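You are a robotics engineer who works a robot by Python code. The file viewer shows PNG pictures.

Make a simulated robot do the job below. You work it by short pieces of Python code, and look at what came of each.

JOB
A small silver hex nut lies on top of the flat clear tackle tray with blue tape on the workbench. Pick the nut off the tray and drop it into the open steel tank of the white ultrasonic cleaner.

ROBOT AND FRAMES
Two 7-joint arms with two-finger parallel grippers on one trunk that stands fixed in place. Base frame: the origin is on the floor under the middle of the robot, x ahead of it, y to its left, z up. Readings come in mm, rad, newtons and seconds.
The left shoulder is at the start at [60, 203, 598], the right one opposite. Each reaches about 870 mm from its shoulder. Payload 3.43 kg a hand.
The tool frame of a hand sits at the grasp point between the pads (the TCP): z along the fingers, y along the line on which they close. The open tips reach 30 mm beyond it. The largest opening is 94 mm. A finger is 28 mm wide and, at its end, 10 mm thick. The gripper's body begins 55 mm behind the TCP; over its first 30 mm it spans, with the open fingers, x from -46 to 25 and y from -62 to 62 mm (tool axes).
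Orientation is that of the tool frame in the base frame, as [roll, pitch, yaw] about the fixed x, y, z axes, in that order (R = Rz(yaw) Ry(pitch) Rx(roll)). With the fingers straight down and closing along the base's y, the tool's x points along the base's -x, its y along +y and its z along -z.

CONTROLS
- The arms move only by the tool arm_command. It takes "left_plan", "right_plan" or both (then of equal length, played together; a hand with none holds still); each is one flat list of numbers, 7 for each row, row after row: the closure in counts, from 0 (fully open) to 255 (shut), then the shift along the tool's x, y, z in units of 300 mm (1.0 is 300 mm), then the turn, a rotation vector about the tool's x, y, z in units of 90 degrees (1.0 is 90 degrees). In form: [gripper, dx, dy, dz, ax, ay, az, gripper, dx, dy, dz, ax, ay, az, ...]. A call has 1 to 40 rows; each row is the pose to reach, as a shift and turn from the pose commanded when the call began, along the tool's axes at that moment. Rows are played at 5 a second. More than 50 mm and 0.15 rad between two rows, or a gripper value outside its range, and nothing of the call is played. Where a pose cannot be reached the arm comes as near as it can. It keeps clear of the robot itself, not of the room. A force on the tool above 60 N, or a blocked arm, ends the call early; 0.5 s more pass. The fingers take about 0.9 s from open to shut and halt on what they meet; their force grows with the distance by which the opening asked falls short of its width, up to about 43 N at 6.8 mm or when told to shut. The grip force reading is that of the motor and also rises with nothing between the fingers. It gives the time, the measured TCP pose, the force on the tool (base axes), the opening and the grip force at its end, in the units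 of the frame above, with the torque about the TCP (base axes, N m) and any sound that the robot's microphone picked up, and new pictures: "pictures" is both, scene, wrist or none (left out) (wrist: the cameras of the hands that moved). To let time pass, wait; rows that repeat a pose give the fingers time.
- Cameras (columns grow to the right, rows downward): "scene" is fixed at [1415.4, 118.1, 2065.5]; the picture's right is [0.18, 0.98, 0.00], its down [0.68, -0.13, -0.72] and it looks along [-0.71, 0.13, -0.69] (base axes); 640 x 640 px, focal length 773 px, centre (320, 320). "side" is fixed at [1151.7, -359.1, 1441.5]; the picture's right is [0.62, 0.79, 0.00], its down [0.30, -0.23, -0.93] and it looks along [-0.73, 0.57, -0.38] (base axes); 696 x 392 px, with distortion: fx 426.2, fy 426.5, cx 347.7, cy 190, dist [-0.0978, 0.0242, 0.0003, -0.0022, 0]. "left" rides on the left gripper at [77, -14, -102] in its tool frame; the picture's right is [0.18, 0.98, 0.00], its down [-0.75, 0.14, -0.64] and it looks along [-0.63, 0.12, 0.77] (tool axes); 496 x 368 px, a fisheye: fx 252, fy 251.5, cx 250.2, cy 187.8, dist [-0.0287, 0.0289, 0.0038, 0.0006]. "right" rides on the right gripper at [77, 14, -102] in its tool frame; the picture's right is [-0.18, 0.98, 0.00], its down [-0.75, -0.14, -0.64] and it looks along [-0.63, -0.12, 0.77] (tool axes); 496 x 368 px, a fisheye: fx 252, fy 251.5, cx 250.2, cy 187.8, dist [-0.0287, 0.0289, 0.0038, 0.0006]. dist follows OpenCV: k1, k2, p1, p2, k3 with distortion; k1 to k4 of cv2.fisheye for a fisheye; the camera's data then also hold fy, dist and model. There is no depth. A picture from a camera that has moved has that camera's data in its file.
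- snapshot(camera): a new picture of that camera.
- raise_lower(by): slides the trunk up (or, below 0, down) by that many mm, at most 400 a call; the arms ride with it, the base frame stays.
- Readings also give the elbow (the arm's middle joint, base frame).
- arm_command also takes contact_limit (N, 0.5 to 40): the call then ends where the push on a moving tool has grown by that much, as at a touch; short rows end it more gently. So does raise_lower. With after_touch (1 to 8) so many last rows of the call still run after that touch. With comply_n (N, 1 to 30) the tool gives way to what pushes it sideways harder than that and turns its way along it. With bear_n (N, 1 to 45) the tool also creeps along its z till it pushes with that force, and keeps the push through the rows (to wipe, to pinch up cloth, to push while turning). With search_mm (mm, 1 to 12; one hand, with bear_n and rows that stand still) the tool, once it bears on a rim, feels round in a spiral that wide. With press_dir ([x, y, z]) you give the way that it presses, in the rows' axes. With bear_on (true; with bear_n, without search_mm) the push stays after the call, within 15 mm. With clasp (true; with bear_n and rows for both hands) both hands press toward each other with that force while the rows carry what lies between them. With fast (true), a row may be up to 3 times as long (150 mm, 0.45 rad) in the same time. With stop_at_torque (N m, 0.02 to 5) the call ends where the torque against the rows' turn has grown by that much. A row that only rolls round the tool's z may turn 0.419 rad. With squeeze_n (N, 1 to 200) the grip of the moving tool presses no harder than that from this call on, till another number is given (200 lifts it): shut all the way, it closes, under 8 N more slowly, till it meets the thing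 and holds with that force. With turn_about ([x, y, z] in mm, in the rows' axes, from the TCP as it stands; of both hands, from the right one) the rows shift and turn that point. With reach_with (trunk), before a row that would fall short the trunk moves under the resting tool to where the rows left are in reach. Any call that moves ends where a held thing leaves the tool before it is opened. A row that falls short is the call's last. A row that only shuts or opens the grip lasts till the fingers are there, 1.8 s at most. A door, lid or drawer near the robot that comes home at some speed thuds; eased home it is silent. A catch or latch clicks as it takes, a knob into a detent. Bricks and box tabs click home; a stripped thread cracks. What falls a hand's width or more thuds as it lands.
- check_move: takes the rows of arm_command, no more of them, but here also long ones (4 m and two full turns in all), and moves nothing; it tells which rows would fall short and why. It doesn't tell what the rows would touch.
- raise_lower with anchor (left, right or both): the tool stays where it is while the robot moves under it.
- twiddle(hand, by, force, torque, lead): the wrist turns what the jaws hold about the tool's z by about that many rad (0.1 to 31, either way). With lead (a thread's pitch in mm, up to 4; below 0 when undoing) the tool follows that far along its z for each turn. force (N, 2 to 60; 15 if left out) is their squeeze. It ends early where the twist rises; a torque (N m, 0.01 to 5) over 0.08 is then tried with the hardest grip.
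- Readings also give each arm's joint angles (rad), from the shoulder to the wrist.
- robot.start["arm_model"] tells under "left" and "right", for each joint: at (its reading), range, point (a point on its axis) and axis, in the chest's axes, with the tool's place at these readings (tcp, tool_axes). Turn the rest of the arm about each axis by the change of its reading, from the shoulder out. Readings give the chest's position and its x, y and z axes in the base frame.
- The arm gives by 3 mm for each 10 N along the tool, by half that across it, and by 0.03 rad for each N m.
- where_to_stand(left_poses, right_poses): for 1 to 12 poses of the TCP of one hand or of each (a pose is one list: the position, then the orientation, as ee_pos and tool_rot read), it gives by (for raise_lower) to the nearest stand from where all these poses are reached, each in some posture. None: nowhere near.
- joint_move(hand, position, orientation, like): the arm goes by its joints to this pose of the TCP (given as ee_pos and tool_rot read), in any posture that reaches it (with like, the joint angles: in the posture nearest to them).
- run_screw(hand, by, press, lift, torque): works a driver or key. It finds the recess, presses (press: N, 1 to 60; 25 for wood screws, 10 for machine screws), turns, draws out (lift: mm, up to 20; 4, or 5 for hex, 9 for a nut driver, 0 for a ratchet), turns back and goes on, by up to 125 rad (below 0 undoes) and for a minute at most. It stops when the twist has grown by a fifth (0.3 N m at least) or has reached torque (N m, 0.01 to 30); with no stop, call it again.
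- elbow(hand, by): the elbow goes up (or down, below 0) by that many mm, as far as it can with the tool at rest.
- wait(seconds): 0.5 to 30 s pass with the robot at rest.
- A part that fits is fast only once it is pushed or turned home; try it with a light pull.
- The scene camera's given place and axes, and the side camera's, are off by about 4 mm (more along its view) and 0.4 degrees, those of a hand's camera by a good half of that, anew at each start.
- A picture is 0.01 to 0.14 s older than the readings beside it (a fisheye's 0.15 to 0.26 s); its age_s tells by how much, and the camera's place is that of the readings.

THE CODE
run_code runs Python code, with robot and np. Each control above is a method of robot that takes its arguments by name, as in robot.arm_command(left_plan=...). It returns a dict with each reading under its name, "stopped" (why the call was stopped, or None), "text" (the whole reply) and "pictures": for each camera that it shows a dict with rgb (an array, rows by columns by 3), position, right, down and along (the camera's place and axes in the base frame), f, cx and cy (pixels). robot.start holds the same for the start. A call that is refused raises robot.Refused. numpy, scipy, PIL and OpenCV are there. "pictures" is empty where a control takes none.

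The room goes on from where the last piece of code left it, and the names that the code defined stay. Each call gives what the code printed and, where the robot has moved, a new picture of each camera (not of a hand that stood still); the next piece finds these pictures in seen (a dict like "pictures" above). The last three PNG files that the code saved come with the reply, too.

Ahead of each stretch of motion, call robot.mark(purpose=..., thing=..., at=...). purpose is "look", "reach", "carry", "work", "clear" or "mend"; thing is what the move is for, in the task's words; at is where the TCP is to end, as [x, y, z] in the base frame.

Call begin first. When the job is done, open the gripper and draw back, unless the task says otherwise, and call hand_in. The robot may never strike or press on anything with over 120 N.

Request:
begin()

```text
The code runs in /workdir/runs/start0.
t: 0.0
left_ee_pos: [151.0, 475.1, 883.2]
left_tool_rot: [-3.14, -0.001, -3.141]
left_wrist_force: [0.4, 0.2, -1.1]
left_wrist_torque: [0.02, 0.01, 0.03]
left_width: 94.4
left_grip_force: 0.1
left_joint angles: [1.105, -0.412, 0.126, 1.304, -0.152, 1.95, -1.059]
left_elbow: [17.9, 225.6, 938.8]
right_ee_pos: [424.8, -202.4, 857.4]
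right_tool_rot: [-3.141, -0.002, 3.142]
right_wrist_force: [0.0, 1.3, 0.9]
right_wrist_torque: [-0.01, -0.02, 0.0]
right_width: 93.6
right_grip_force: 0.0
right_joint angles: [-0.386, 0.175, 0.037, 1.173, -0.346, 1.922, 0.323]
right_elbow: [150.4, -282.9, 921.9]
trunk travel left (down, up): [-153.0, 97.0]
chest position: [1.0, -0.3, 598.0]
chest axes: [[1.0, 0.0, -0.0012], [0.0, 1.0, -0.0004], [0.0012, 0.0004, 1.0]]
at 0 s; pictures: scene, right, left, side
```

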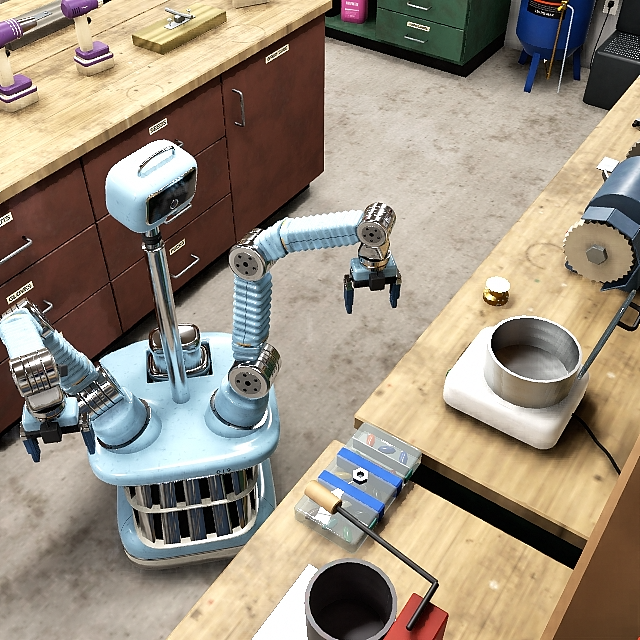

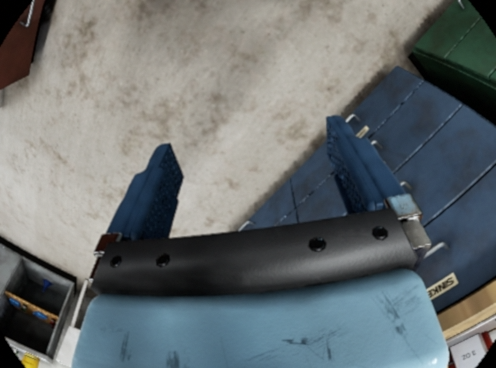

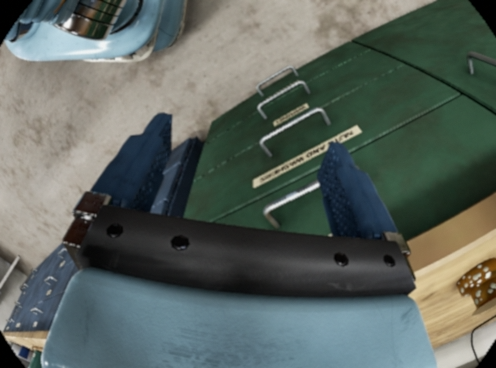

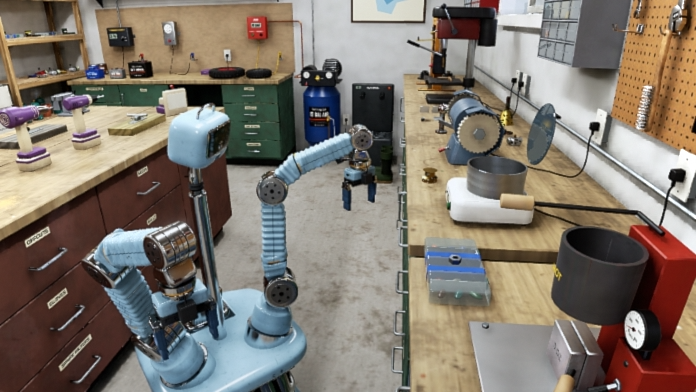

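```python
import numpy as np, cv2
from PIL import Image
S=robot.start
print(S.keys())
P=S['pictures']
for k,v in P.items():
    print(k,{a:(b if a!='rgb' else b.shape) for a,b in v.items()})
def crop(p,box,s,name):
    im=Image.fromarray(p['rgb']).crop(box)
    im=im.resize((im.width*s,im.height*s),Image.BICUBIC); im.save(name)
crop(P['scene'],(280,410,440,570),6,'a.png')
crop(P['side'],(410,220,510,320),9,'b.png')
crop(P['scene'],(430,290,610,470),5,'c.png')
print(S['arm_model'])
```

```text
dict_keys(['stopped', 'text', 't', 'left_ee_pos', 'left_tool_rot', 'left_wrist_force', 'left_wrist_torque', 'left_width', 'left_grip_force', 'left_joint angles', 'left_elbow', 'right_ee_pos', 'right_tool_rot', 'right_wrist_force', 'right_wrist_torque', 'right_width', 'right_grip_force', 'right_joint angles', 'right_elbow', 'trunk travel left (down, up)', 'chest position', 'chest axes', 'pictures', 'arm_model'])
scene {'position': array([1415.4,  118.1, 2065.5]), 'right': array([0.1831, 0.9831, 0.    ]), 'down': array([ 0.6815, -0.127 , -0.7207]), 'along': array([-0.7085,  0.132 , -0.6933]), 'f': 772.6, 'cx': 320.0, 'cy': 320.0, 'age_s': 0.037, 'rgb': (640, 640, 3)}
right {'position': array([ 346.6, -186.6,  959.6]), 'right': array([ 0.1848,  0.9828, -0.001 ]), 'down': array([ 0.7531, -0.1409,  0.6426]), 'along': array([ 0.6313, -0.1194, -0.7662]), 'f': 252.0, 'cx': 250.2, 'cy': 187.8, 'fy': 251.5, 'dist': array([-0.0287,  0.0289,  0.0038,  0.0006]), 'model': 'fisheye', 'age_s': 0.193, 'rgb': (368, 496, 3)}
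left {'position': array([ 72.8, 459.2, 984.8]), 'right': array([-0.1847,  0.9828, -0.    ]), 'down': array([0.754 , 0.1417, 0.6413]), 'along': array([ 0.6304,  0.1184, -0.7672]), 'f': 252.0, 'cx': 250.2, 'cy': 187.8, 'fy': 251.5, 'dist': array([-0.0287,  0.0289,  0.0038,  0.0006]), 'model': 'fisheye', 'age_s': 0.202, 'rgb': (368, 496, 3)}
side {'position': array([1151.7, -359.1, 1441.5]), 'right': array([0.6193, 0.7852, 0.    ]), 'down': array([ 0.2964, -0.2338, -0.926 ]), 'along': array([-0.7271,  0.5735, -0.3775]), 'f': 426.2, 'cx': 347.7, 'cy': 190.0, 'fy': 426.5, 'dist': array([-0.0978,  0.0242,  0.0003, -0.0022,  0.    ]), 'model': 'radial', 'age_s': 0.025, 'rgb': (392, 696, 3)}
{'left': {'at': [1.1041, -0.41225, 0.12549, 1.30446, -0.15237, 1.94866, -1.05924], 'range': [[-2.25147, 2.25147], [-1.46608, 2.05949], [-2.56563, 2.56563], [0.03491, 2.56563], [-2.86234, 2.86234], [-2.00713, 2.00713], [-3.00197, 3.00197]], 'point': [[59.5, 147.1, -150.9], [59.3, 202.6, 1.2], [40.6, 200.3, 102.4], [16.0, 225.8, 342.8], [50.7, 299.1, 413.9], [148.6, 473.6, 493.6], [148.7, 473.7, 423.6]], 'axis': [[-0.0011, 0.3426, 0.9395], [-0.8929, 0.4227, -0.1552], [0.1814, 0.0222, -0.9832], [-0.8343, 0.5328, -0.1419], [-0.4545, -0.8103, -0.37], [-0.872, 0.4895, -0.0009], [-0.0013, -0.0005, 1.0]], 'slides': [False, False, False, False, False, False, False], 'tcp': [148.9, 473.7, 288.6], 'tool_axes': [[-1.0, -0.0001, -0.0013], [-0.0001, 1.0, 0.0005], [0.0013, 0.0005, -1.0]]}, 'right': {'at': [-0.38502, 0.17541, 0.03595, 1.17338, -0.34645, 1.92091, 0.32219], 'range': [[-2.25147, 2.25147], [-1.46608, 2.05949], [-2.56563, 2.56563], [0.03491, 2.56563], [-2.86234, 2.86234], [-2.00713, 2.00713], [-3.00197, 3.00197]], 'point': [[59.5, -147.5, -151.0], [59.3, -203.0, 1.1], [75.8, -231.5, 98.6], [147.2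, -281.9, 325.4], [230.2, -267.3, 392.5], [422.0, -203.3, 466.7], [422.1, -203.2, 396.7]], 'axis': [[0.0011, 0.3433, -0.9393], [-0.376, 0.8705, 0.3177], [0.1606, -0.2764, 0.9475], [-0.4086, 0.8552, 0.3187], [0.8906, 0.2972, 0.3443], [-0.3166, 0.9486, 0.0], [0.0014, 0.0005, -1.0]], 'slides': [False, False, False, False, False, False, False], 'tcp': [422.3, -203.2, 261.7], 'tool_axes': [[-1.0, 0.0001, -0.0014], [0.0001, 1.0, 0.0005], [0.0014, 0.0005, -1.0]]}}
at 0 s; pictures: a.png, b.png, c.png
```

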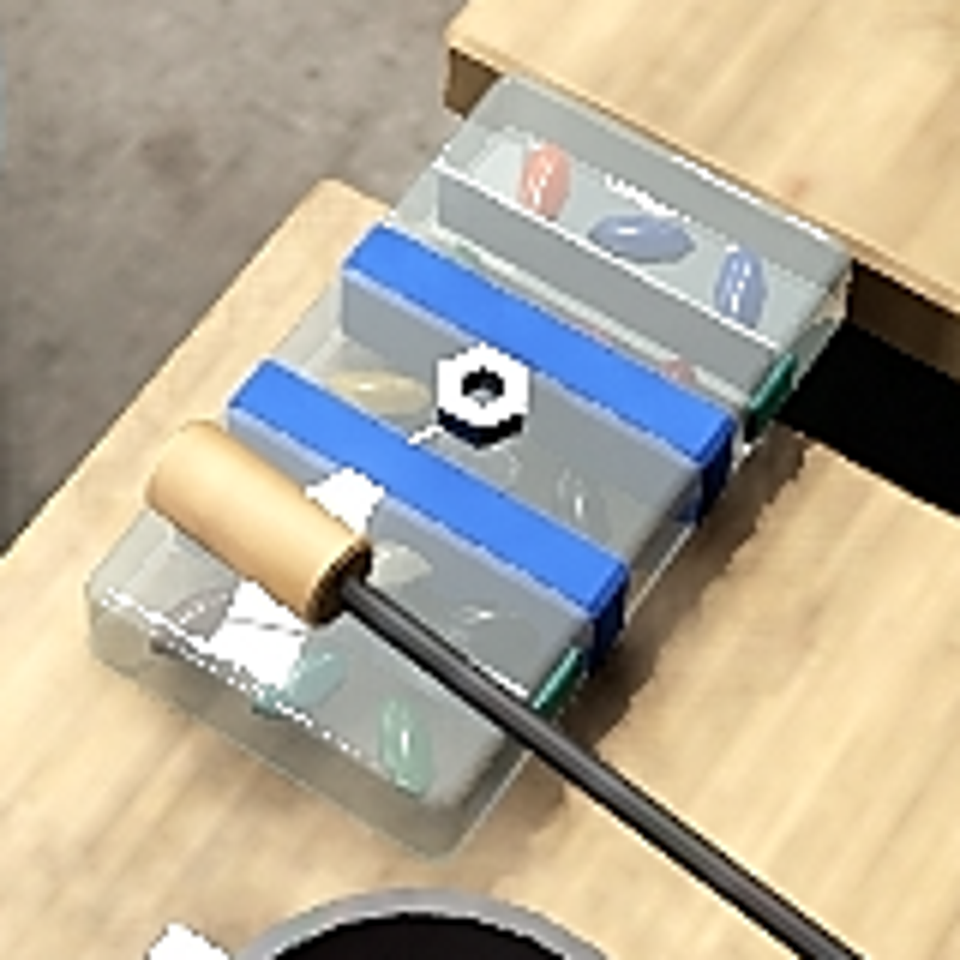

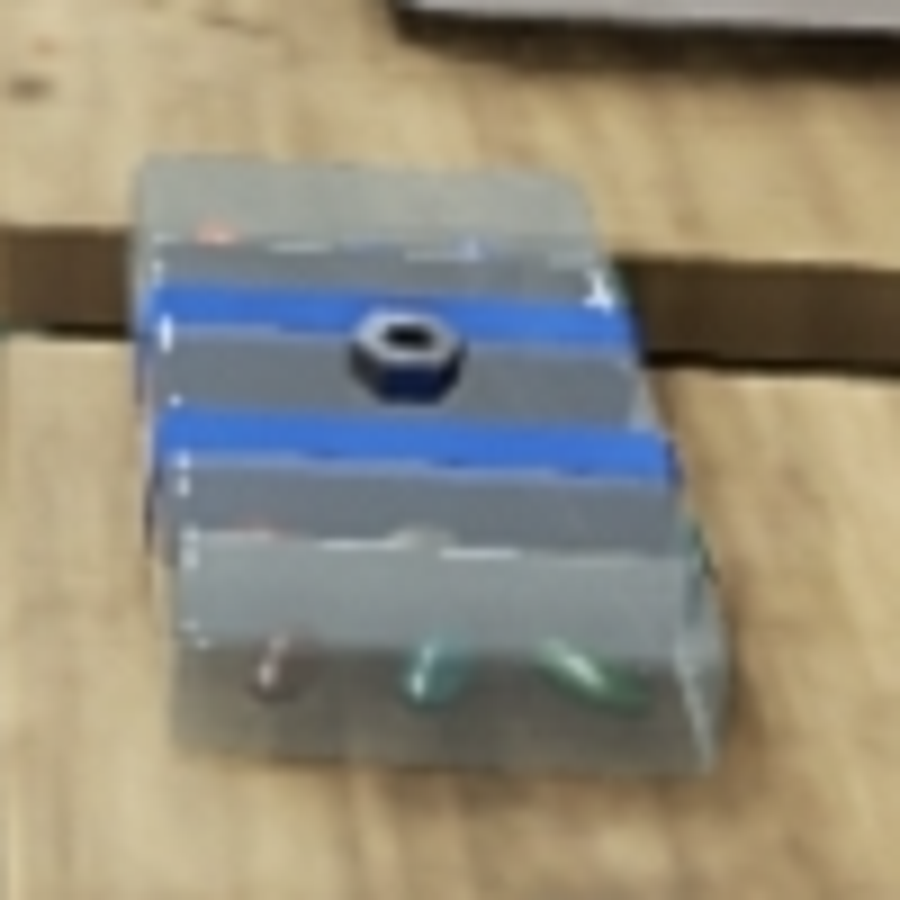

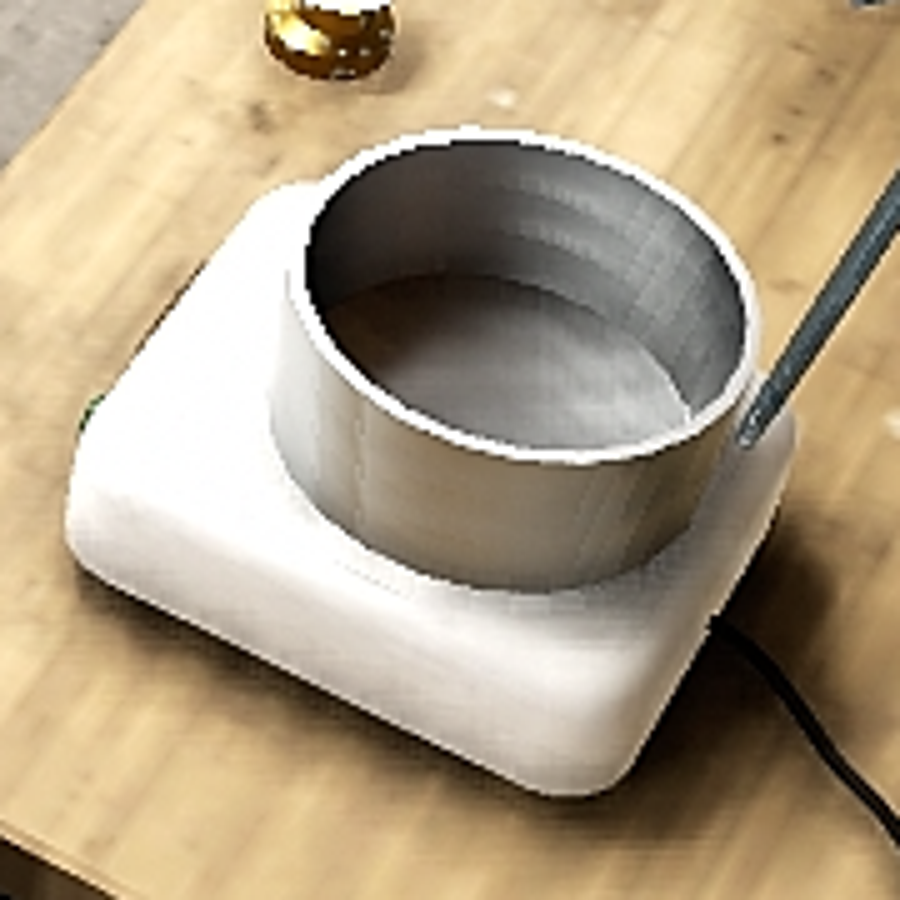

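```python
def K(p): return np.array([[p['f'],0,p['cx']],[0,p.get('fy',p['f']),p['cy']],[0,0,1.]])
def Rc(p): return np.array([p['right'],p['down'],p['along']],float)
def ray(p,uv):
    uv=np.array(uv,float).reshape(1,1,2)
    m=p.get('model')
    if m=='fisheye': n=cv2.fisheye.undistortPoints(uv,K(p),np.array(p['dist'],float)).ravel()
    elif m=='radial': n=cv2.undistortPoints(uv,K(p),np.array(p['dist'],float)).ravel()
    else: n=(uv.ravel()-[p['cx'],p['cy']])/p['f']
    d=Rc(p).T@np.array([n[0],n[1],1]); return np.array(p['position'],float),d/np.linalg.norm(d)
def proj(p,X):
    X=np.array(X,float).reshape(-1,3)
    c=(X-p['position'])@Rc(p).T
    m=p.get('model')
    if m=='fisheye': return cv2.fisheye.projectPoints(c.reshape(-1,1,3),np.zeros(3),np.zeros(3),K(p),np.array(p['dist'],float))[0].reshape(-1,2)
    d=np.array(p['dist'],float) if m=='radial' else None
    return cv2.projectPoints(c.reshape(-1,1,3),np.zeros(3),np.zeros(3),K(p),d)[0].reshape(-1,2)
def tri(*obs):
    A=np.zeros((3,3));b=np.zeros(3);rs=[]
    for p,uv in obs:
        o,d=ray(p,uv);M=np.eye(3)-np.outer(d,d);A+=M;b+=M@o;rs.append((o,M))
    X=np.linalg.solve(A,b)
    return X.round(1),[round(float(np.linalg.norm(M@(X-o))),1) for o,M in rs]
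def onz(p,uv,z):
    o,d=ray(p,uv);return (o+d*(z-o[2])/d[2]).round(1)
sc,sd=P['scene'],P['side']
A=lambda x,y:(280+x/6-.5,410+y/6-.5)
B=lambda x,y:(410+x/9-.5,220+y/9-.5)
print('nut',tri((sc,A(483,385)),(sd,B(407,337))))
print('tape1 L',tri((sc,A(380,225)),(sd,B(157,284))))
print('tape1 R',tri((sc,A(733,415)),(sd,B(625,312))))
print('tape2 L',tri((sc,A(228,407)),(sd,B(162,452))))
print('tape2 R',tri((sc,A(595,618)),(sd,B(665,478))))
crop(sd,(420,90,600,250),5,'a.png')
crop(sd,(480,170,696,392),4,'b.png')
crop(sc,(240,440,500,640),4,'c.png')
```

```text
nut (array([664.2, 327.9, 951.7]), [0.9, 0.9])
tape1 L (array([596.8, 312. , 942.1]), [0.6, 0.6])
tape1 R (array([679.3, 399. , 939.2]), [0.7, 0.7])
tape2 L (array([650.1, 255.8, 940.4]), [1.3, 1.3])
tape2 R (array([733.2, 344.2, 936.9]), [3.2, 3.2])
at 0 s; pictures: a.png, b.png, c.png
```

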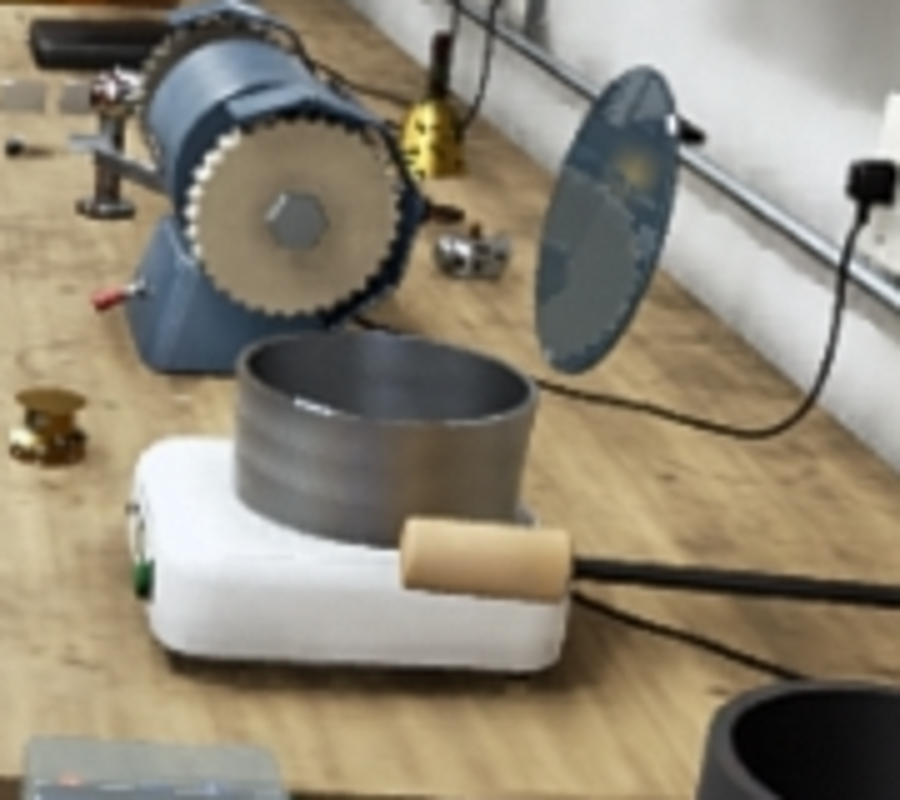

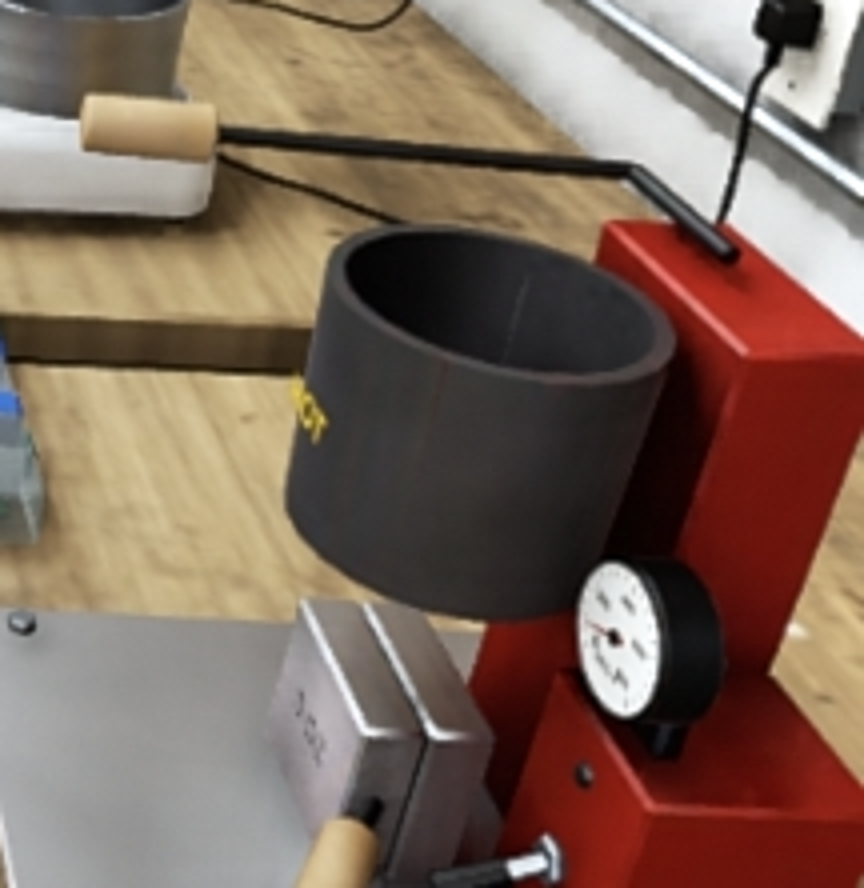

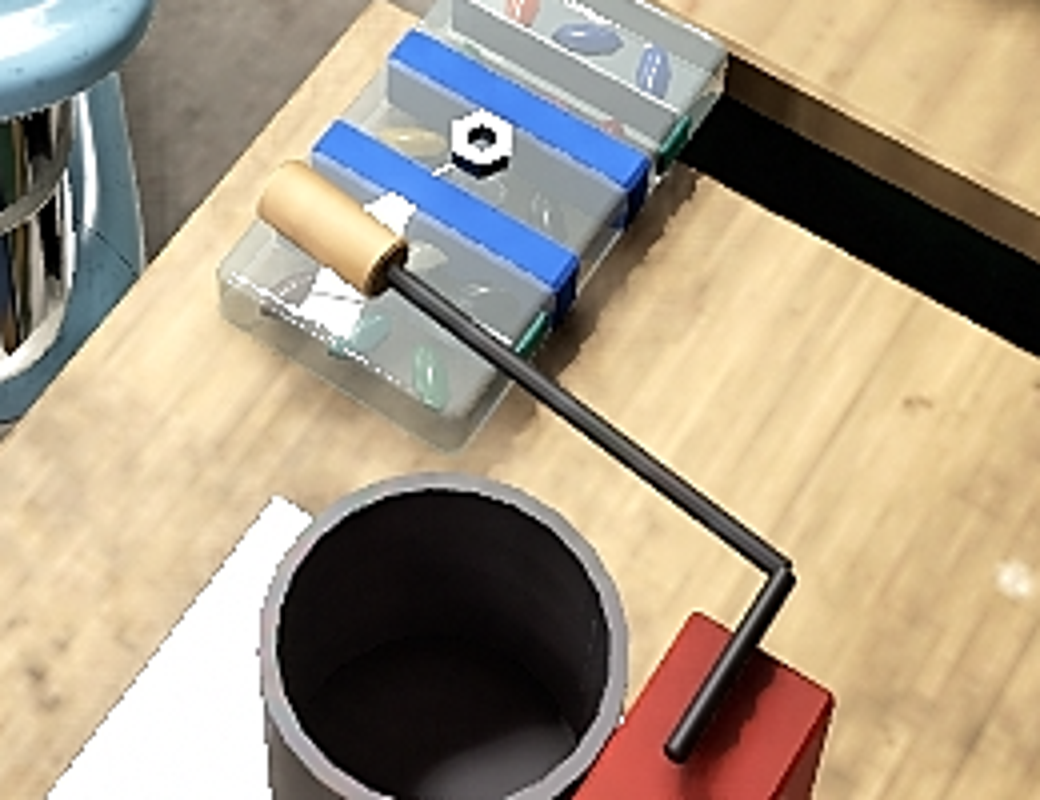

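```python
from scipy.optimize import least_squares
C=lambda x,y:(430+x/5-.5,290+y/5-.5)
D=lambda x,y:(420+x/5-.5,90+y/5-.5)
E=lambda x,y:(480+x/4-.5,170+y/4-.5)
F=lambda x,y:(240+x/4-.5,440+y/4-.5)
print('lever end',tri((sc,F(280,188)),(sd,E(84,122))))
print('lever handle root',tri((sc,F(388,268)),(sd,E(217,133))))
print('lever bend',tri((sc,F(783,572)),(sd,E(634,171))))
print('pot',tri((sc,F(445,655)),(sd,E(503,300))))
print('bench corner',tri((sc,A(445,45)),(sd,(409,245))))
print('bench corner2',tri((sc,A(325,178)),(sd,(409.5,257))))
rs=[C(*q) for q in [(298,265),(350,172),(470,133),(600,160),(700,228),(752,320),(720,405),(570,457),(440,432),(340,360)]]
rd=[D(*q) for q in [(238,362),(280,337),(350,331),(450,343),(510,367),(537,395),(500,417),(420,422),(320,410),(260,387)]]
def res(v):
    o=[]
    for p,l in((sc,rs),(sd,rd)):
        t=np.linspace(0,2*np.pi,2000)
        c=proj(p,np.c_[v[0]+v[3]*np.cos(t),v[1]+v[3]*np.sin(t),v[2]+0*t])
        for q in l:o.append(np.min(np.linalg.norm(c-q,axis=1)))
    return o
x0=tri((sc,C(525,295)),(sd,D(387,377)));print(x0)
r=least_squares(res,[*x0[0],90],diff_step=1e-3);print(r.x,np.round(r.fun,1))
tank=r.x
# outline of the tank's foot and of its floor
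for nm,p,q in [('foot sc',sc,C(530,590)),('foot sc',sc,C(350,540)),('foot sd',sd,D(380,545)),('floor',sc,C(460,273)),('floor',sc,C(660,365))]:
    zs=np.arange(930,1060,1.);dd=[abs(np.linalg.norm(onz(p,q,z)[:2]-tank[:2])-tank[3]) for z in zs]
    print(nm,[(z,round(d,1)) for z,d in zip(zs,dd) if d<1])
for q in [(355,417),(420,335),(500,243),(600,128),(334,440),(250,540),(170,635)]: print('edge',onz(sc,q,900))
for q in [(483,342),(528,364),(529,408),(484,432),(437,408),(437,364)]: print('nut',onz(sc,A(*q),952))
for q in [(352,343),(378,312),(432,311),(465,342),(437,368),(385,368)]: print('nut sd',onz(sd,B(*q),952))
for q in [(505,72),(855,250),(440,810),(82,585)]: print('tray',onz(sc,A(*q),940))
crop(sc,(345,460,377,492),28,'a.png')
crop(sd,(440,245,472,275),28,'b.png')
crop(sc,(480,200,640,460),4,'c.png')
```

```text
lever end (array([ 820.8,  213.9, 1172.9]), [1.1, 1.1])
lever handle root (array([ 861. ,  243.8, 1174.8]), [0.2, 0.2])
lever bend (array([ 986.1,  342.1, 1173.6]), [1.6, 1.6])
pot (array([ 982.7,  236.8, 1153. ]), [2.3, 2.3])
bench corner (array([501.4, 354.1, 901.2]), [0.4, 0.4])
bench corner2 (array([550.6, 304.9, 907.3]), [0.6, 0.6])
(array([ 524. ,  680.6, 1054. ]), [2.1, 2.1])
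[ 524.98804442  679.17388707 1056.10167148   81.1025788 ] [0.5 0.5 0.3 0.5 1.  0.3 0.6 0.3 0.3 0.5 1.6 0.6 0.5 0.5 0.2 0.3 0.7 0.7
 0.  0.4]
foot sc [(np.float64(982.0), np.float64(0.9)), (np.float64(983.0), np.float64(0.1)), (np.float64(984.0), np.float64(0.8))]
foot sc [(np.float64(980.0), np.float64(0.4)), (np.float64(981.0), np.float64(0.3))]
foot sd []
floor [(np.float64(981.0), np.float64(0.3)), (np.float64(982.0), np.float64(0.8))]
floor [(np.float64(979.0), np.float64(0.9)), (np.float64(980.0), np.float64(0.3)), (np.float64(981.0), np.float64(0.5))]
edge [501.4 356.9 900. ]
edge [308.8 541.2 900. ]
edge [ 39.3 818.9 900. ]
edge [-424.  1296.4  900. ]
edge [547.9 306.4 900. ]
edge [726.6 126.9 900. ]
edge [865.  -12.5 900. ]
nut [650.9 331.2 952. ]
nut [660.8 342.2 952. ]
nut [675.5 339.1 952. ]
nut [681.1 324.7 952. ]
nut [670.7 313.2 952. ]
nut [656.  316.5 952. ]
nut sd [656.6 315.  952. ]
nut sd [651.1 331.7 952. ]
nut sd [659.4 342.6 952. ]
nut sd [674.  337.1 952. ]
nut sd [677.2 322.  952. ]
nut sd [669.2 312.2 952. ]
tray [546.1 362.2 940. ]
tray [630.8 449.6 940. ]
tray [788.7 288.8 940. ]
tray [702.1 205.2 940. ]
at 0 s; pictures: a.png, b.png, c.png
```

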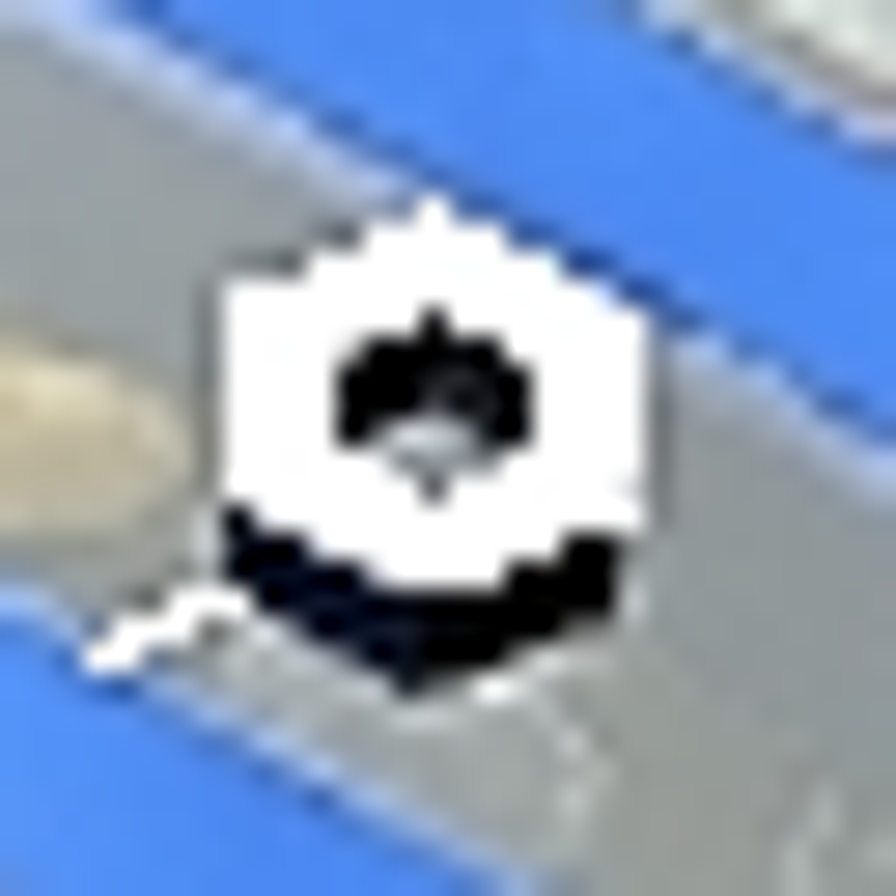

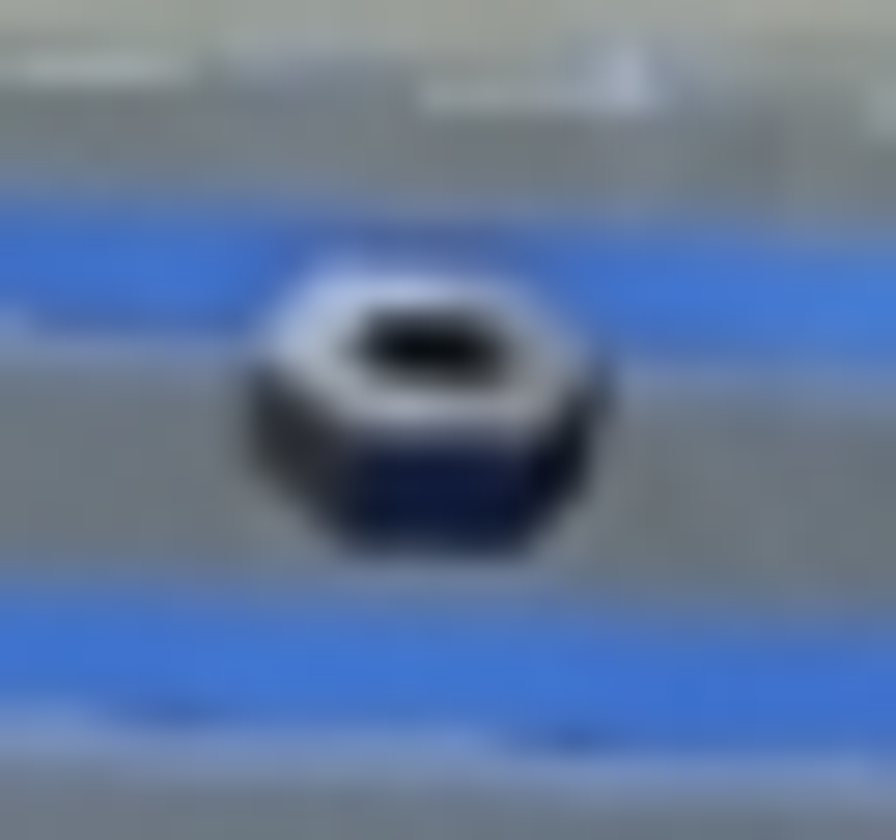

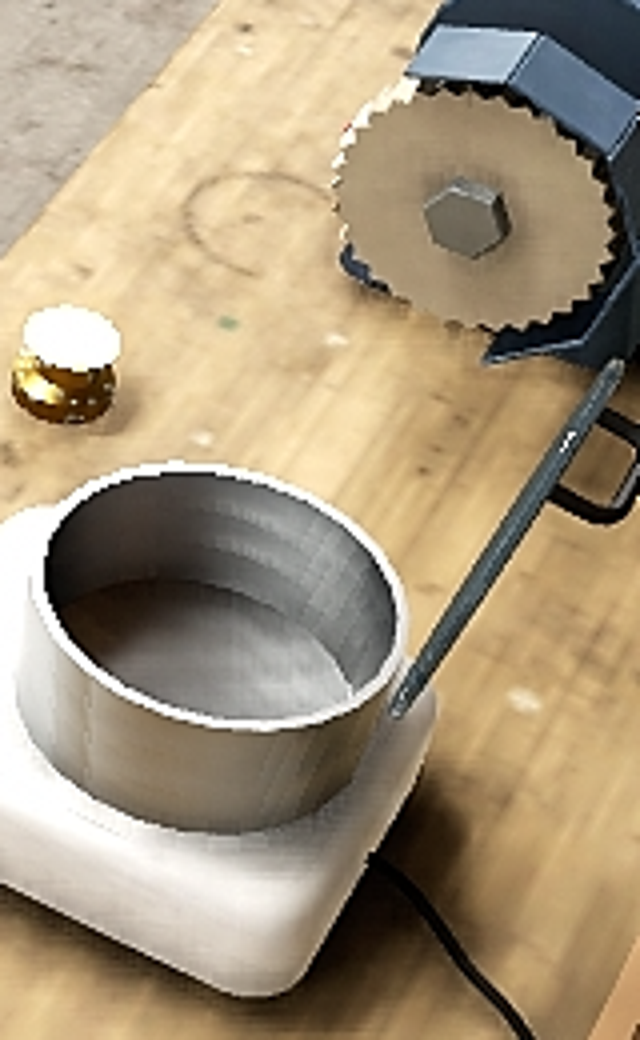

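```python
from scipy.spatial.transform import Rotation as Ro, Slerp
crop(sc,(325,195,425,325),8,'a.png')
crop(sd,(325,115,395,220),9,'b.png')
crop(P['left'],(60,90,440,290),4,'c.png')
def Rt(az,th):
    az,th=np.radians([az,th])
    z=np.array([np.sin(th)*np.cos(az),np.sin(th)*np.sin(az),-np.cos(th)])
    y=np.array([-np.sin(az),np.cos(az),0]);return np.c_[np.cross(y,z),y,z]
def rpy(R): return Ro.from_matrix(R).as_euler('xyz')
for az in(-11,49):
  for th in(25,30,35,40,45,50,55):
    R=Rt(az,th);p=np.array([665,328,946])-R[:,2]*24
    r=robot.where_to_stand(left_poses=[[*map(float,p),*map(float,rpy(R))]])
    print(az,th,r['text'][:200])
for th in(45,50,55,60,65,70):
    R=Rt(45,th);p=np.array([515,669,1050])-R[:,2]*24
    r=robot.where_to_stand(left_poses=[[*map(float,p),*map(float,rpy(R))]])
    print('tank',th,r['text'][:200])
```

```text
-11 25 by: None
-11 30 by: None
-11 35 by: None
-11 40 by: None
-11 45 by: None
-11 50 by: None
-11 55 by: None
49 25 by: None
49 30 by: None
49 35 by: None
49 40 by: None
49 45 by: None
49 50 by: None
49 55 by: None
tank 45 by: None
tank 50 by: None
tank 55 by: None
tank 60 by: None
tank 65 by: None
tank 70 by: None
at 0 s; pictures: scene, side, a.png, b.png, c.png
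```

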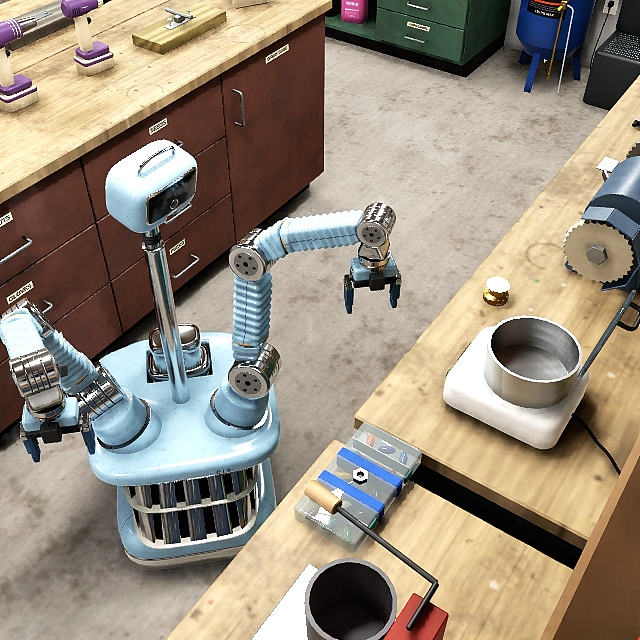

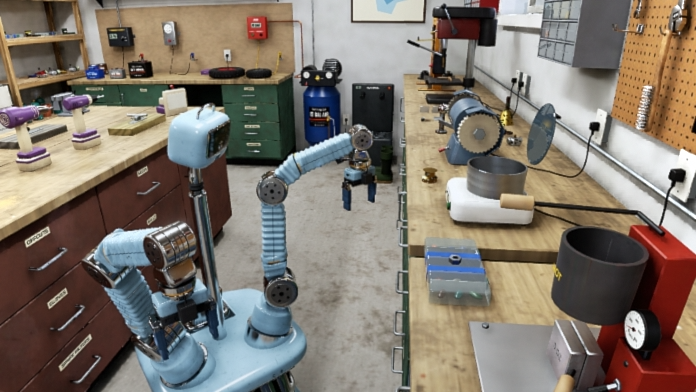

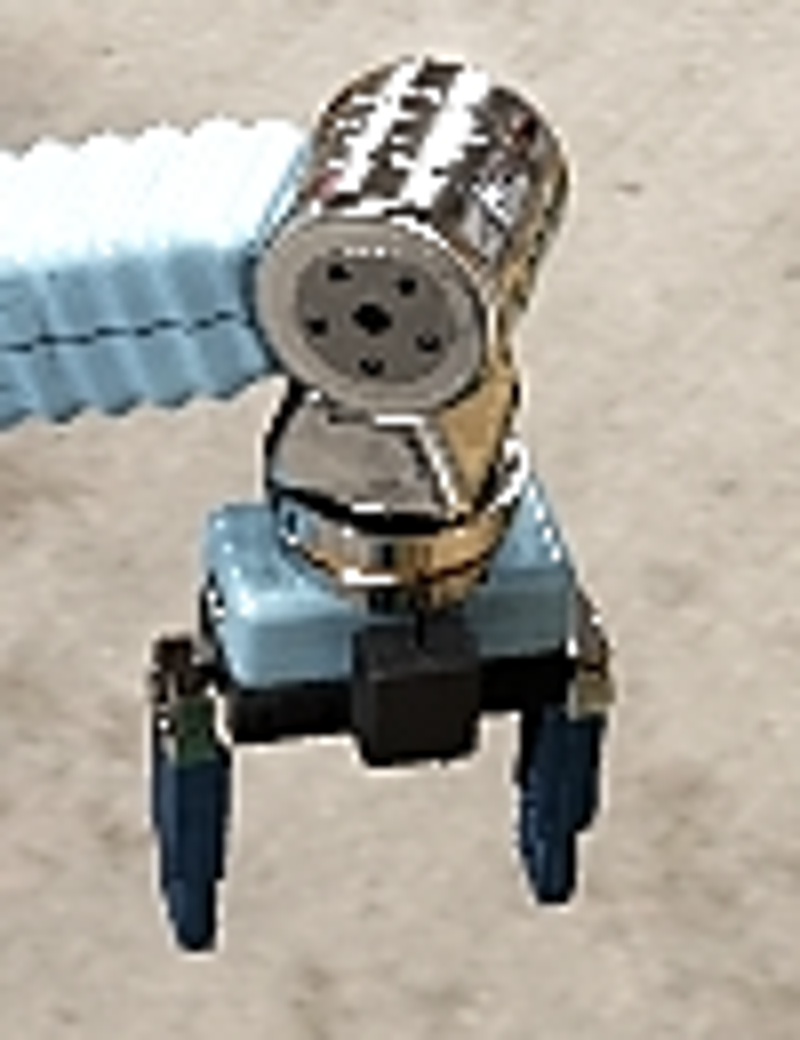

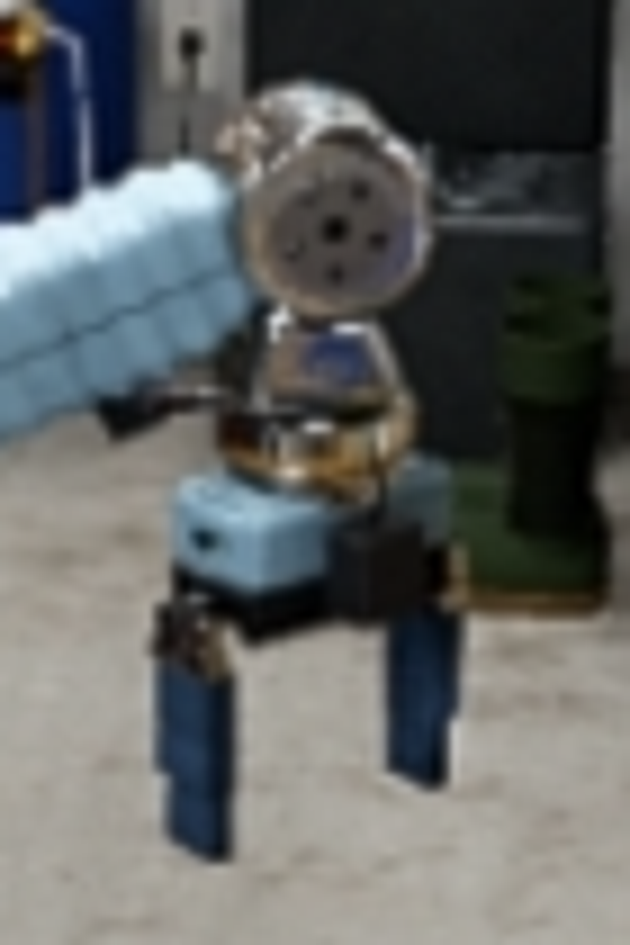

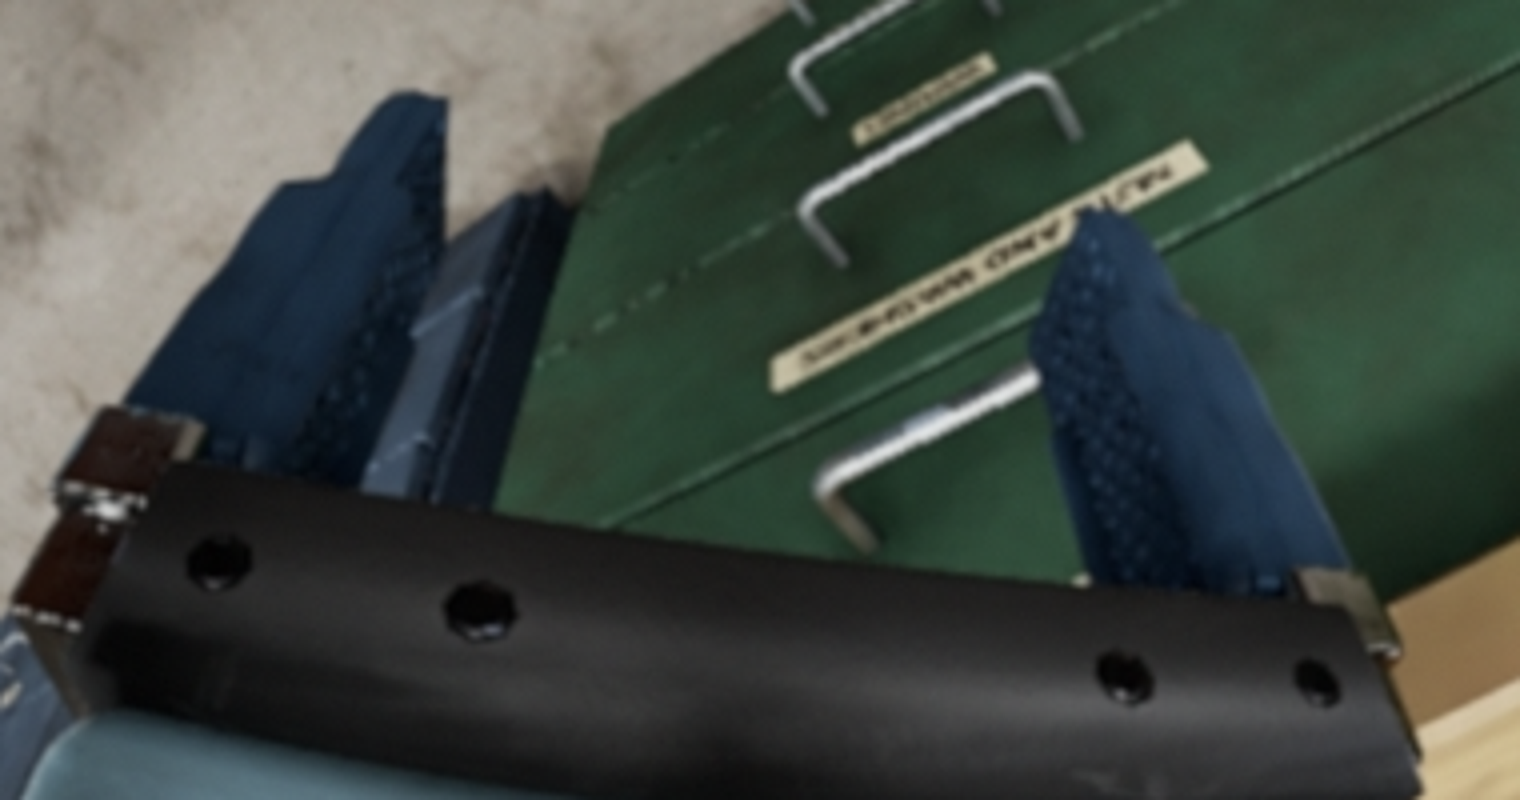

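```python
M=S['arm_model']['left']
def fk(q,h=0,M=M):
    T=np.eye(4);pts=[]
    for i in range(7):
        p=np.array(M['point'][i]);a=np.array(M['axis'][i]);a=a/np.linalg.norm(a)
        pts.append(T[:3,:3]@p+T[:3,3])
        R=Ro.from_rotvec(a*(q[i]-M['at'][i])).as_matrix();G=np.eye(4);G[:3,:3]=R;G[:3,3]=p-R@p;T=T@G
    c=np.array(S['chest position'])+[0,0,h]
    return T[:3,:3]@M['tcp']+T[:3,3]+c,T[:3,:3]@np.array(M['tool_axes']).T,np.array(pts)+c
def ik(p,R,h,q0=None,M=M):
    lo,hi=np.array(M['range']).T;q0=np.array(M['at'] if q0 is None else q0)
    def f(q):
        a,b,_=fk(q,h,M);return np.r_[a-p,200*Ro.from_matrix(R.T@b).as_rotvec(),0.3*(q-q0)]
    r=least_squares(f,np.clip(q0,lo+1e-3,hi-1e-3),bounds=(lo,hi));return r.x,np.linalg.norm(r.fun[:6])
np.set_printoptions(precision=2,suppress=True,linewidth=160)
for az in(-11,49):
  for th in(30,35,40,45,50,55,60):
    R=Rt(az,th);p=np.array([665,328,950])-R[:,2]*24
    q,e=ik(p,R,97);w=p-205*R[:,2]
    print(az,th,q,round(e,1),round(np.linalg.norm(w-[60,203,696])))
for th in(45,50,55,60,65,70,80):
    R=Rt(45,th);p=np.array([515,669,1060])-R[:,2]*24
    q,e=ik(p,R,97);w=p-205*R[:,2]
    print('tank',th,q,round(e,1),round(np.linalg.norm(w-[60,203,696])))
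def rows(p0,R0,poses):
    o=[]
    for g,p,R in poses:
        o+=[float(g),*map(float,R0.T@(np.array(p)-p0)/300),*map(float,Ro.from_matrix(R0.T@R).as_rotvec()/(np.pi/2))]
    return o
p0=np.array(S['left_ee_pos']);R0=Ro.from_euler('xyz',S['left_tool_rot']).as_matrix()
for th in (40,50,60,70):
    R=Rt(-11,th);p=np.array([665,328,950])-R[:,2]*24
    print(th,robot.check_move(left_plan=rows(p0,R0,[(0,p,R)]))['text'])
    print(robot.where_to_stand(left_poses=[[*map(float,p),*map(float,rpy(R))]]))
print(robot.where_to_stand(left_poses=[[*S['left_ee_pos'],*S['left_tool_rot']]]))
```

```text
-11 30 [ 0.    0.7   0.24  0.22 -0.44  1.66 -0.32] 14.4 685
-11 35 [-0.01  0.69  0.07  0.22 -0.25  1.62 -0.34] 1.5 666
-11 40 [ 0.11  0.48  0.26  0.67 -0.33  1.33 -0.27] 0.0 648
-11 45 [ 0.2   0.38  0.33  0.87 -0.31  1.15 -0.26] 0.0 629
-11 50 [ 0.28  0.31  0.38  1.03 -0.27  0.98 -0.27] 0.0 611
-11 55 [ 0.35  0.25  0.42  1.16 -0.21  0.82 -0.3 ] 0.0 593
-11 60 [ 0.42  0.21  0.44  1.27 -0.13  0.67 -0.36] 0.0 575
49 30 [-0.22  0.78  0.05  0.22 -0.86  1.71  0.68] 23.6 698
49 35 [-0.25  0.79 -0.03  0.22 -0.85  1.68  0.69] 12.2 682
49 40 [-0.29  0.81 -0.29  0.22 -0.67  1.64  0.68] 0.8 666
49 45 [-0.3   0.61 -0.06  0.65 -0.96  1.47  0.89] 0.0 649
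49 50 [-0.25  0.54  0.07  0.84 -1.14  1.4   1.03] 0.0 633
49 55 [-0.19  0.49  0.18  0.98 -1.29  1.37  1.14] 0.0 617
49 60 [-0.14  0.46  0.28  1.1  -1.43  1.34  1.25] 0.0 602
tank 45 [ 0.42  0.44  0.03  0.22 -0.5   1.37  0.04] 37.9 718
tank 50 [ 0.44  0.44  0.1   0.22 -0.56  1.33  0.05] 24.0 698
tank 55 [ 0.41  0.44 -0.05  0.22 -0.43  1.29  0.04] 10.1 679
tank 60 [ 0.45  0.33  0.05  0.47 -0.53  1.12  0.11] 0.0 659
tank 65 [ 0.55  0.2   0.17  0.76 -0.63  0.9   0.23] 0.0 640
tank 70 [ 0.64  0.12  0.24  0.94 -0.7   0.73  0.32] 0.0 621
tank 80 [ 0.78  0.03  0.32  1.2  -0.93  0.43  0.61] 0.0 587
40 left hand would fall short: row 1 (row 1: joint 6 at its end (1 is at the shoulder); short by 135.0 mm and 0.192 rad; no clear posture reaches the last pose from here; with reach_with the robot looks for a place from which the rows are in reach)
{'stopped': None, 'text': 'by: None', 'by': None, 'pictures': {}}
50 left hand would fall short: row 1 (row 1: the arm is stretched; short by 46.0 mm and 0.07 rad; the last pose is in reach with the trunk moved by 50.0 mm; with reach_with the robot looks for a place from which the rows are in reach)
{'stopped': None, 'text': 'by: None', 'by': None, 'pictures': {}}
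60 every row is in reach
{'stopped': None, 'text': 'by: None', 'by': None, 'pictures': {}}
70 every row is in reach
{'stopped': None, 'text': 'by: 0.0', 'by': 0.0, 'pictures': {}}
{'stopped': None, 'text': 'by: 0.0', 'by': 0.0, 'pictures': {}}
at 0 s; pictures: scene, side
```

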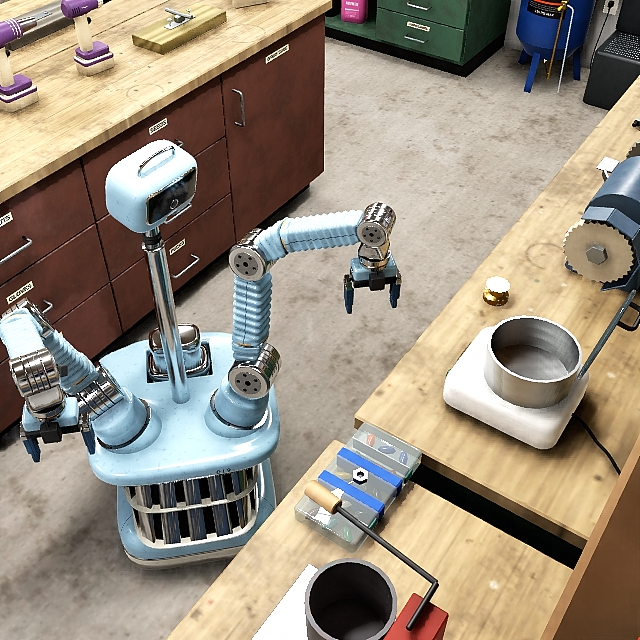

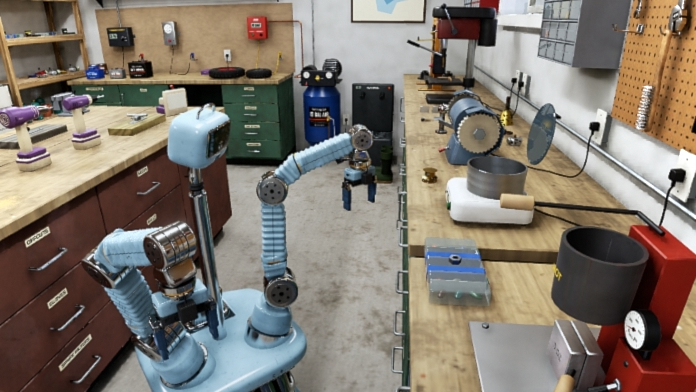

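```python
pl=P['left']
G=lambda x,y:(60+x/4-.5,90+y/4-.5)
for yy,l in((-47.2,[(447,100),(447,240),(400,175),(290,470),(362,490)]),(47.2,[(1085,212),(1030,335),(1090,585),(1190,585)])):
    for q in l:
        o,d=ray(pl,G(*q));o=R0.T@(o-p0);d=R0.T@d;print(yy,(o+d*(yy-o[1])/d[1]).round(1))
robot.mark(purpose='reach',thing='small silver hex nut',at=[151.0,475.1,978.2])
r=robot.raise_lower(by=95);print(r['text'])
def cur(r): return np.array(r['left_ee_pos']),Ro.from_euler('xyz',r['left_tool_rot']).as_matrix()
p1,R1=cur(r)
Rg=Rt(-11,44)
corner=np.array([14,0,30.])
pg=np.array([665,328,942.])-Rg@corner
ppre=pg-Rg[:,2]*45+[0,0,8]
print(pg,ppre)
ss=lambda t:t*t*(3-2*t)
N=16;sl=Slerp([0,1],Ro.from_matrix([R1,Rg]));way=[]
for i in range(1,N+1):
    t=i/N;s=ss(t);p=p1+(ppre-p1)*s+np.array([0,0,20*np.sin(np.pi*s)])
    way.append((100*s,p,sl(ss(min(1,t*1.15))).as_matrix()))
plan=rows(p1,R1,way)
print(robot.check_move(left_plan=plan)['text'])
q=None
for g,p,R in way:
    q,e=ik(p,R,95,q);print(p,q,round(e,1),fk(q,95)[2][3])
```

```text
-47.2 [ 22.2 -47.2  17.1]
-47.2 [ -0.8 -47.2  18.9]
-47.2 [ 21.8 -47.2  -3.4]
-47.2 [ 12.1 -47.2 -41.5]
-47.2 [ -8.5 -47.2 -24.1]
47.2 [14.5 47.2 31.1]
47.2 [-11.2  47.2  32.8]
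47.2 [-15.7  47.2 -18.3]
47.2 [  4.3  47.2 -34.8]
t: 1.7
left_ee_pos: [150.4, 475.1, 979.2]
left_tool_rot: [-3.14, -0.001, -3.141]
left_wrist_force: [0.5, 0.2, 0.8]
left_wrist_torque: [-0.04, 0.04, -0.01]
left_width: 94.4
left_grip_force: 0.1
left_joint angles: [1.107, -0.412, 0.126, 1.306, -0.152, 1.948, -1.061]
left_elbow: [13.5, 221.9, 1033.9]
right_ee_pos: [424.6, -203.6, 951.6]
right_tool_rot: [-3.141, -0.004, 3.142]
right_wrist_force: [0.3, -0.1, -0.8]
right_wrist_torque: [0.03, 0.02, -0.01]
right_width: 93.6
right_grip_force: 0.0
right_joint angles: [-0.389, 0.175, 0.03, 1.178, -0.346, 1.92, 0.321]
right_elbow: [148.4, -281.6, 1018.9]
trunk travel left (down, up): [-248.0, 2.0]
chest position: [2.3, 1.4, 691.9]
chest axes: [[1.0, 0.0, -0.0013], [0.0, 1.0, -0.0004], [0.0013, 0.0004, 1.0]]
[654.43 330.05 973.31] [ 623.74  336.02 1013.68]
every row is in reach
[155.72 473.54 980.29] [ 1.1  -0.41  0.13  1.31 -0.14  1.94 -1.05] 0.0 [  17.95  227.12 1035.81]
[170.74 469.12 983.37] [ 1.1  -0.4   0.16  1.29 -0.11  1.94 -1.01] 0.0 [  19.46  229.14 1035.84]
[194.08 462.26 988.1 ] [ 1.09 -0.39  0.21  1.27 -0.07  1.93 -0.96] 0.0 [  22.13  232.75 1035.84]
[224.36 453.37 994.01] [ 1.08 -0.36  0.27  1.25 -0.02  1.9  -0.88] 0.0 [  26.19  238.23 1035.74]
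[ 260.18  442.84 1000.51] [ 1.07 -0.33  0.34  1.22  0.03  1.86 -0.8 ] 0.0 [  31.87  245.87 1035.37]
[ 300.17  431.09 1006.87] [ 1.05 -0.29  0.43  1.18  0.06  1.8  -0.71] 0.0 [  39.47  255.89 1034.49]
[ 342.93  418.53 1012.37] [ 1.03 -0.24  0.53  1.15  0.06  1.72 -0.62] 0.0 [  49.27  268.58 1032.71]
[ 387.07  405.56 1016.44] [ 1.01 -0.17  0.64  1.12  0.03  1.63 -0.53] 0.0 [  61.72  284.42 1029.4 ]
[ 431.22  392.59 1018.8 ] [ 0.96 -0.09  0.75  1.09 -0.05  1.54 -0.44] 0.0 [  77.73  303.67 1023.63]
[ 473.97  380.03 1019.53] [ 0.87  0.01  0.82  1.05 -0.17  1.46 -0.34] 0.0 [  98.75  324.03 1014.83]
[ 513.96  368.28 1019.  ] [ 0.75  0.11  0.86  1.   -0.3   1.39 -0.27] 0.0 [ 124.69  339.74 1004.15]
[ 549.78  357.75 1017.72] [ 0.64  0.21  0.86  0.94 -0.41  1.36 -0.21] 0.0 [153.02 347.77 993.11]
[ 580.06  348.85 1016.21] [ 0.52  0.3   0.84  0.86 -0.5   1.35 -0.19] 0.0 [181.46 348.54 982.37]
[ 603.4   342.   1014.89] [ 0.42  0.38  0.82  0.76 -0.58  1.37 -0.17] 0.0 [208.82 342.93 972.19]
[ 618.43  337.58 1013.99] [ 0.34  0.44  0.8   0.66 -0.64  1.4  -0.18] 0.0 [229.71 334.55 964.24]
[ 623.74  336.02 1013.68] [ 0.31  0.47  0.79  0.62 -0.66  1.42 -0.18] 0.0 [237.59 330.5  961.13]
at 2 s; pictures: scene, right, left, side
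```

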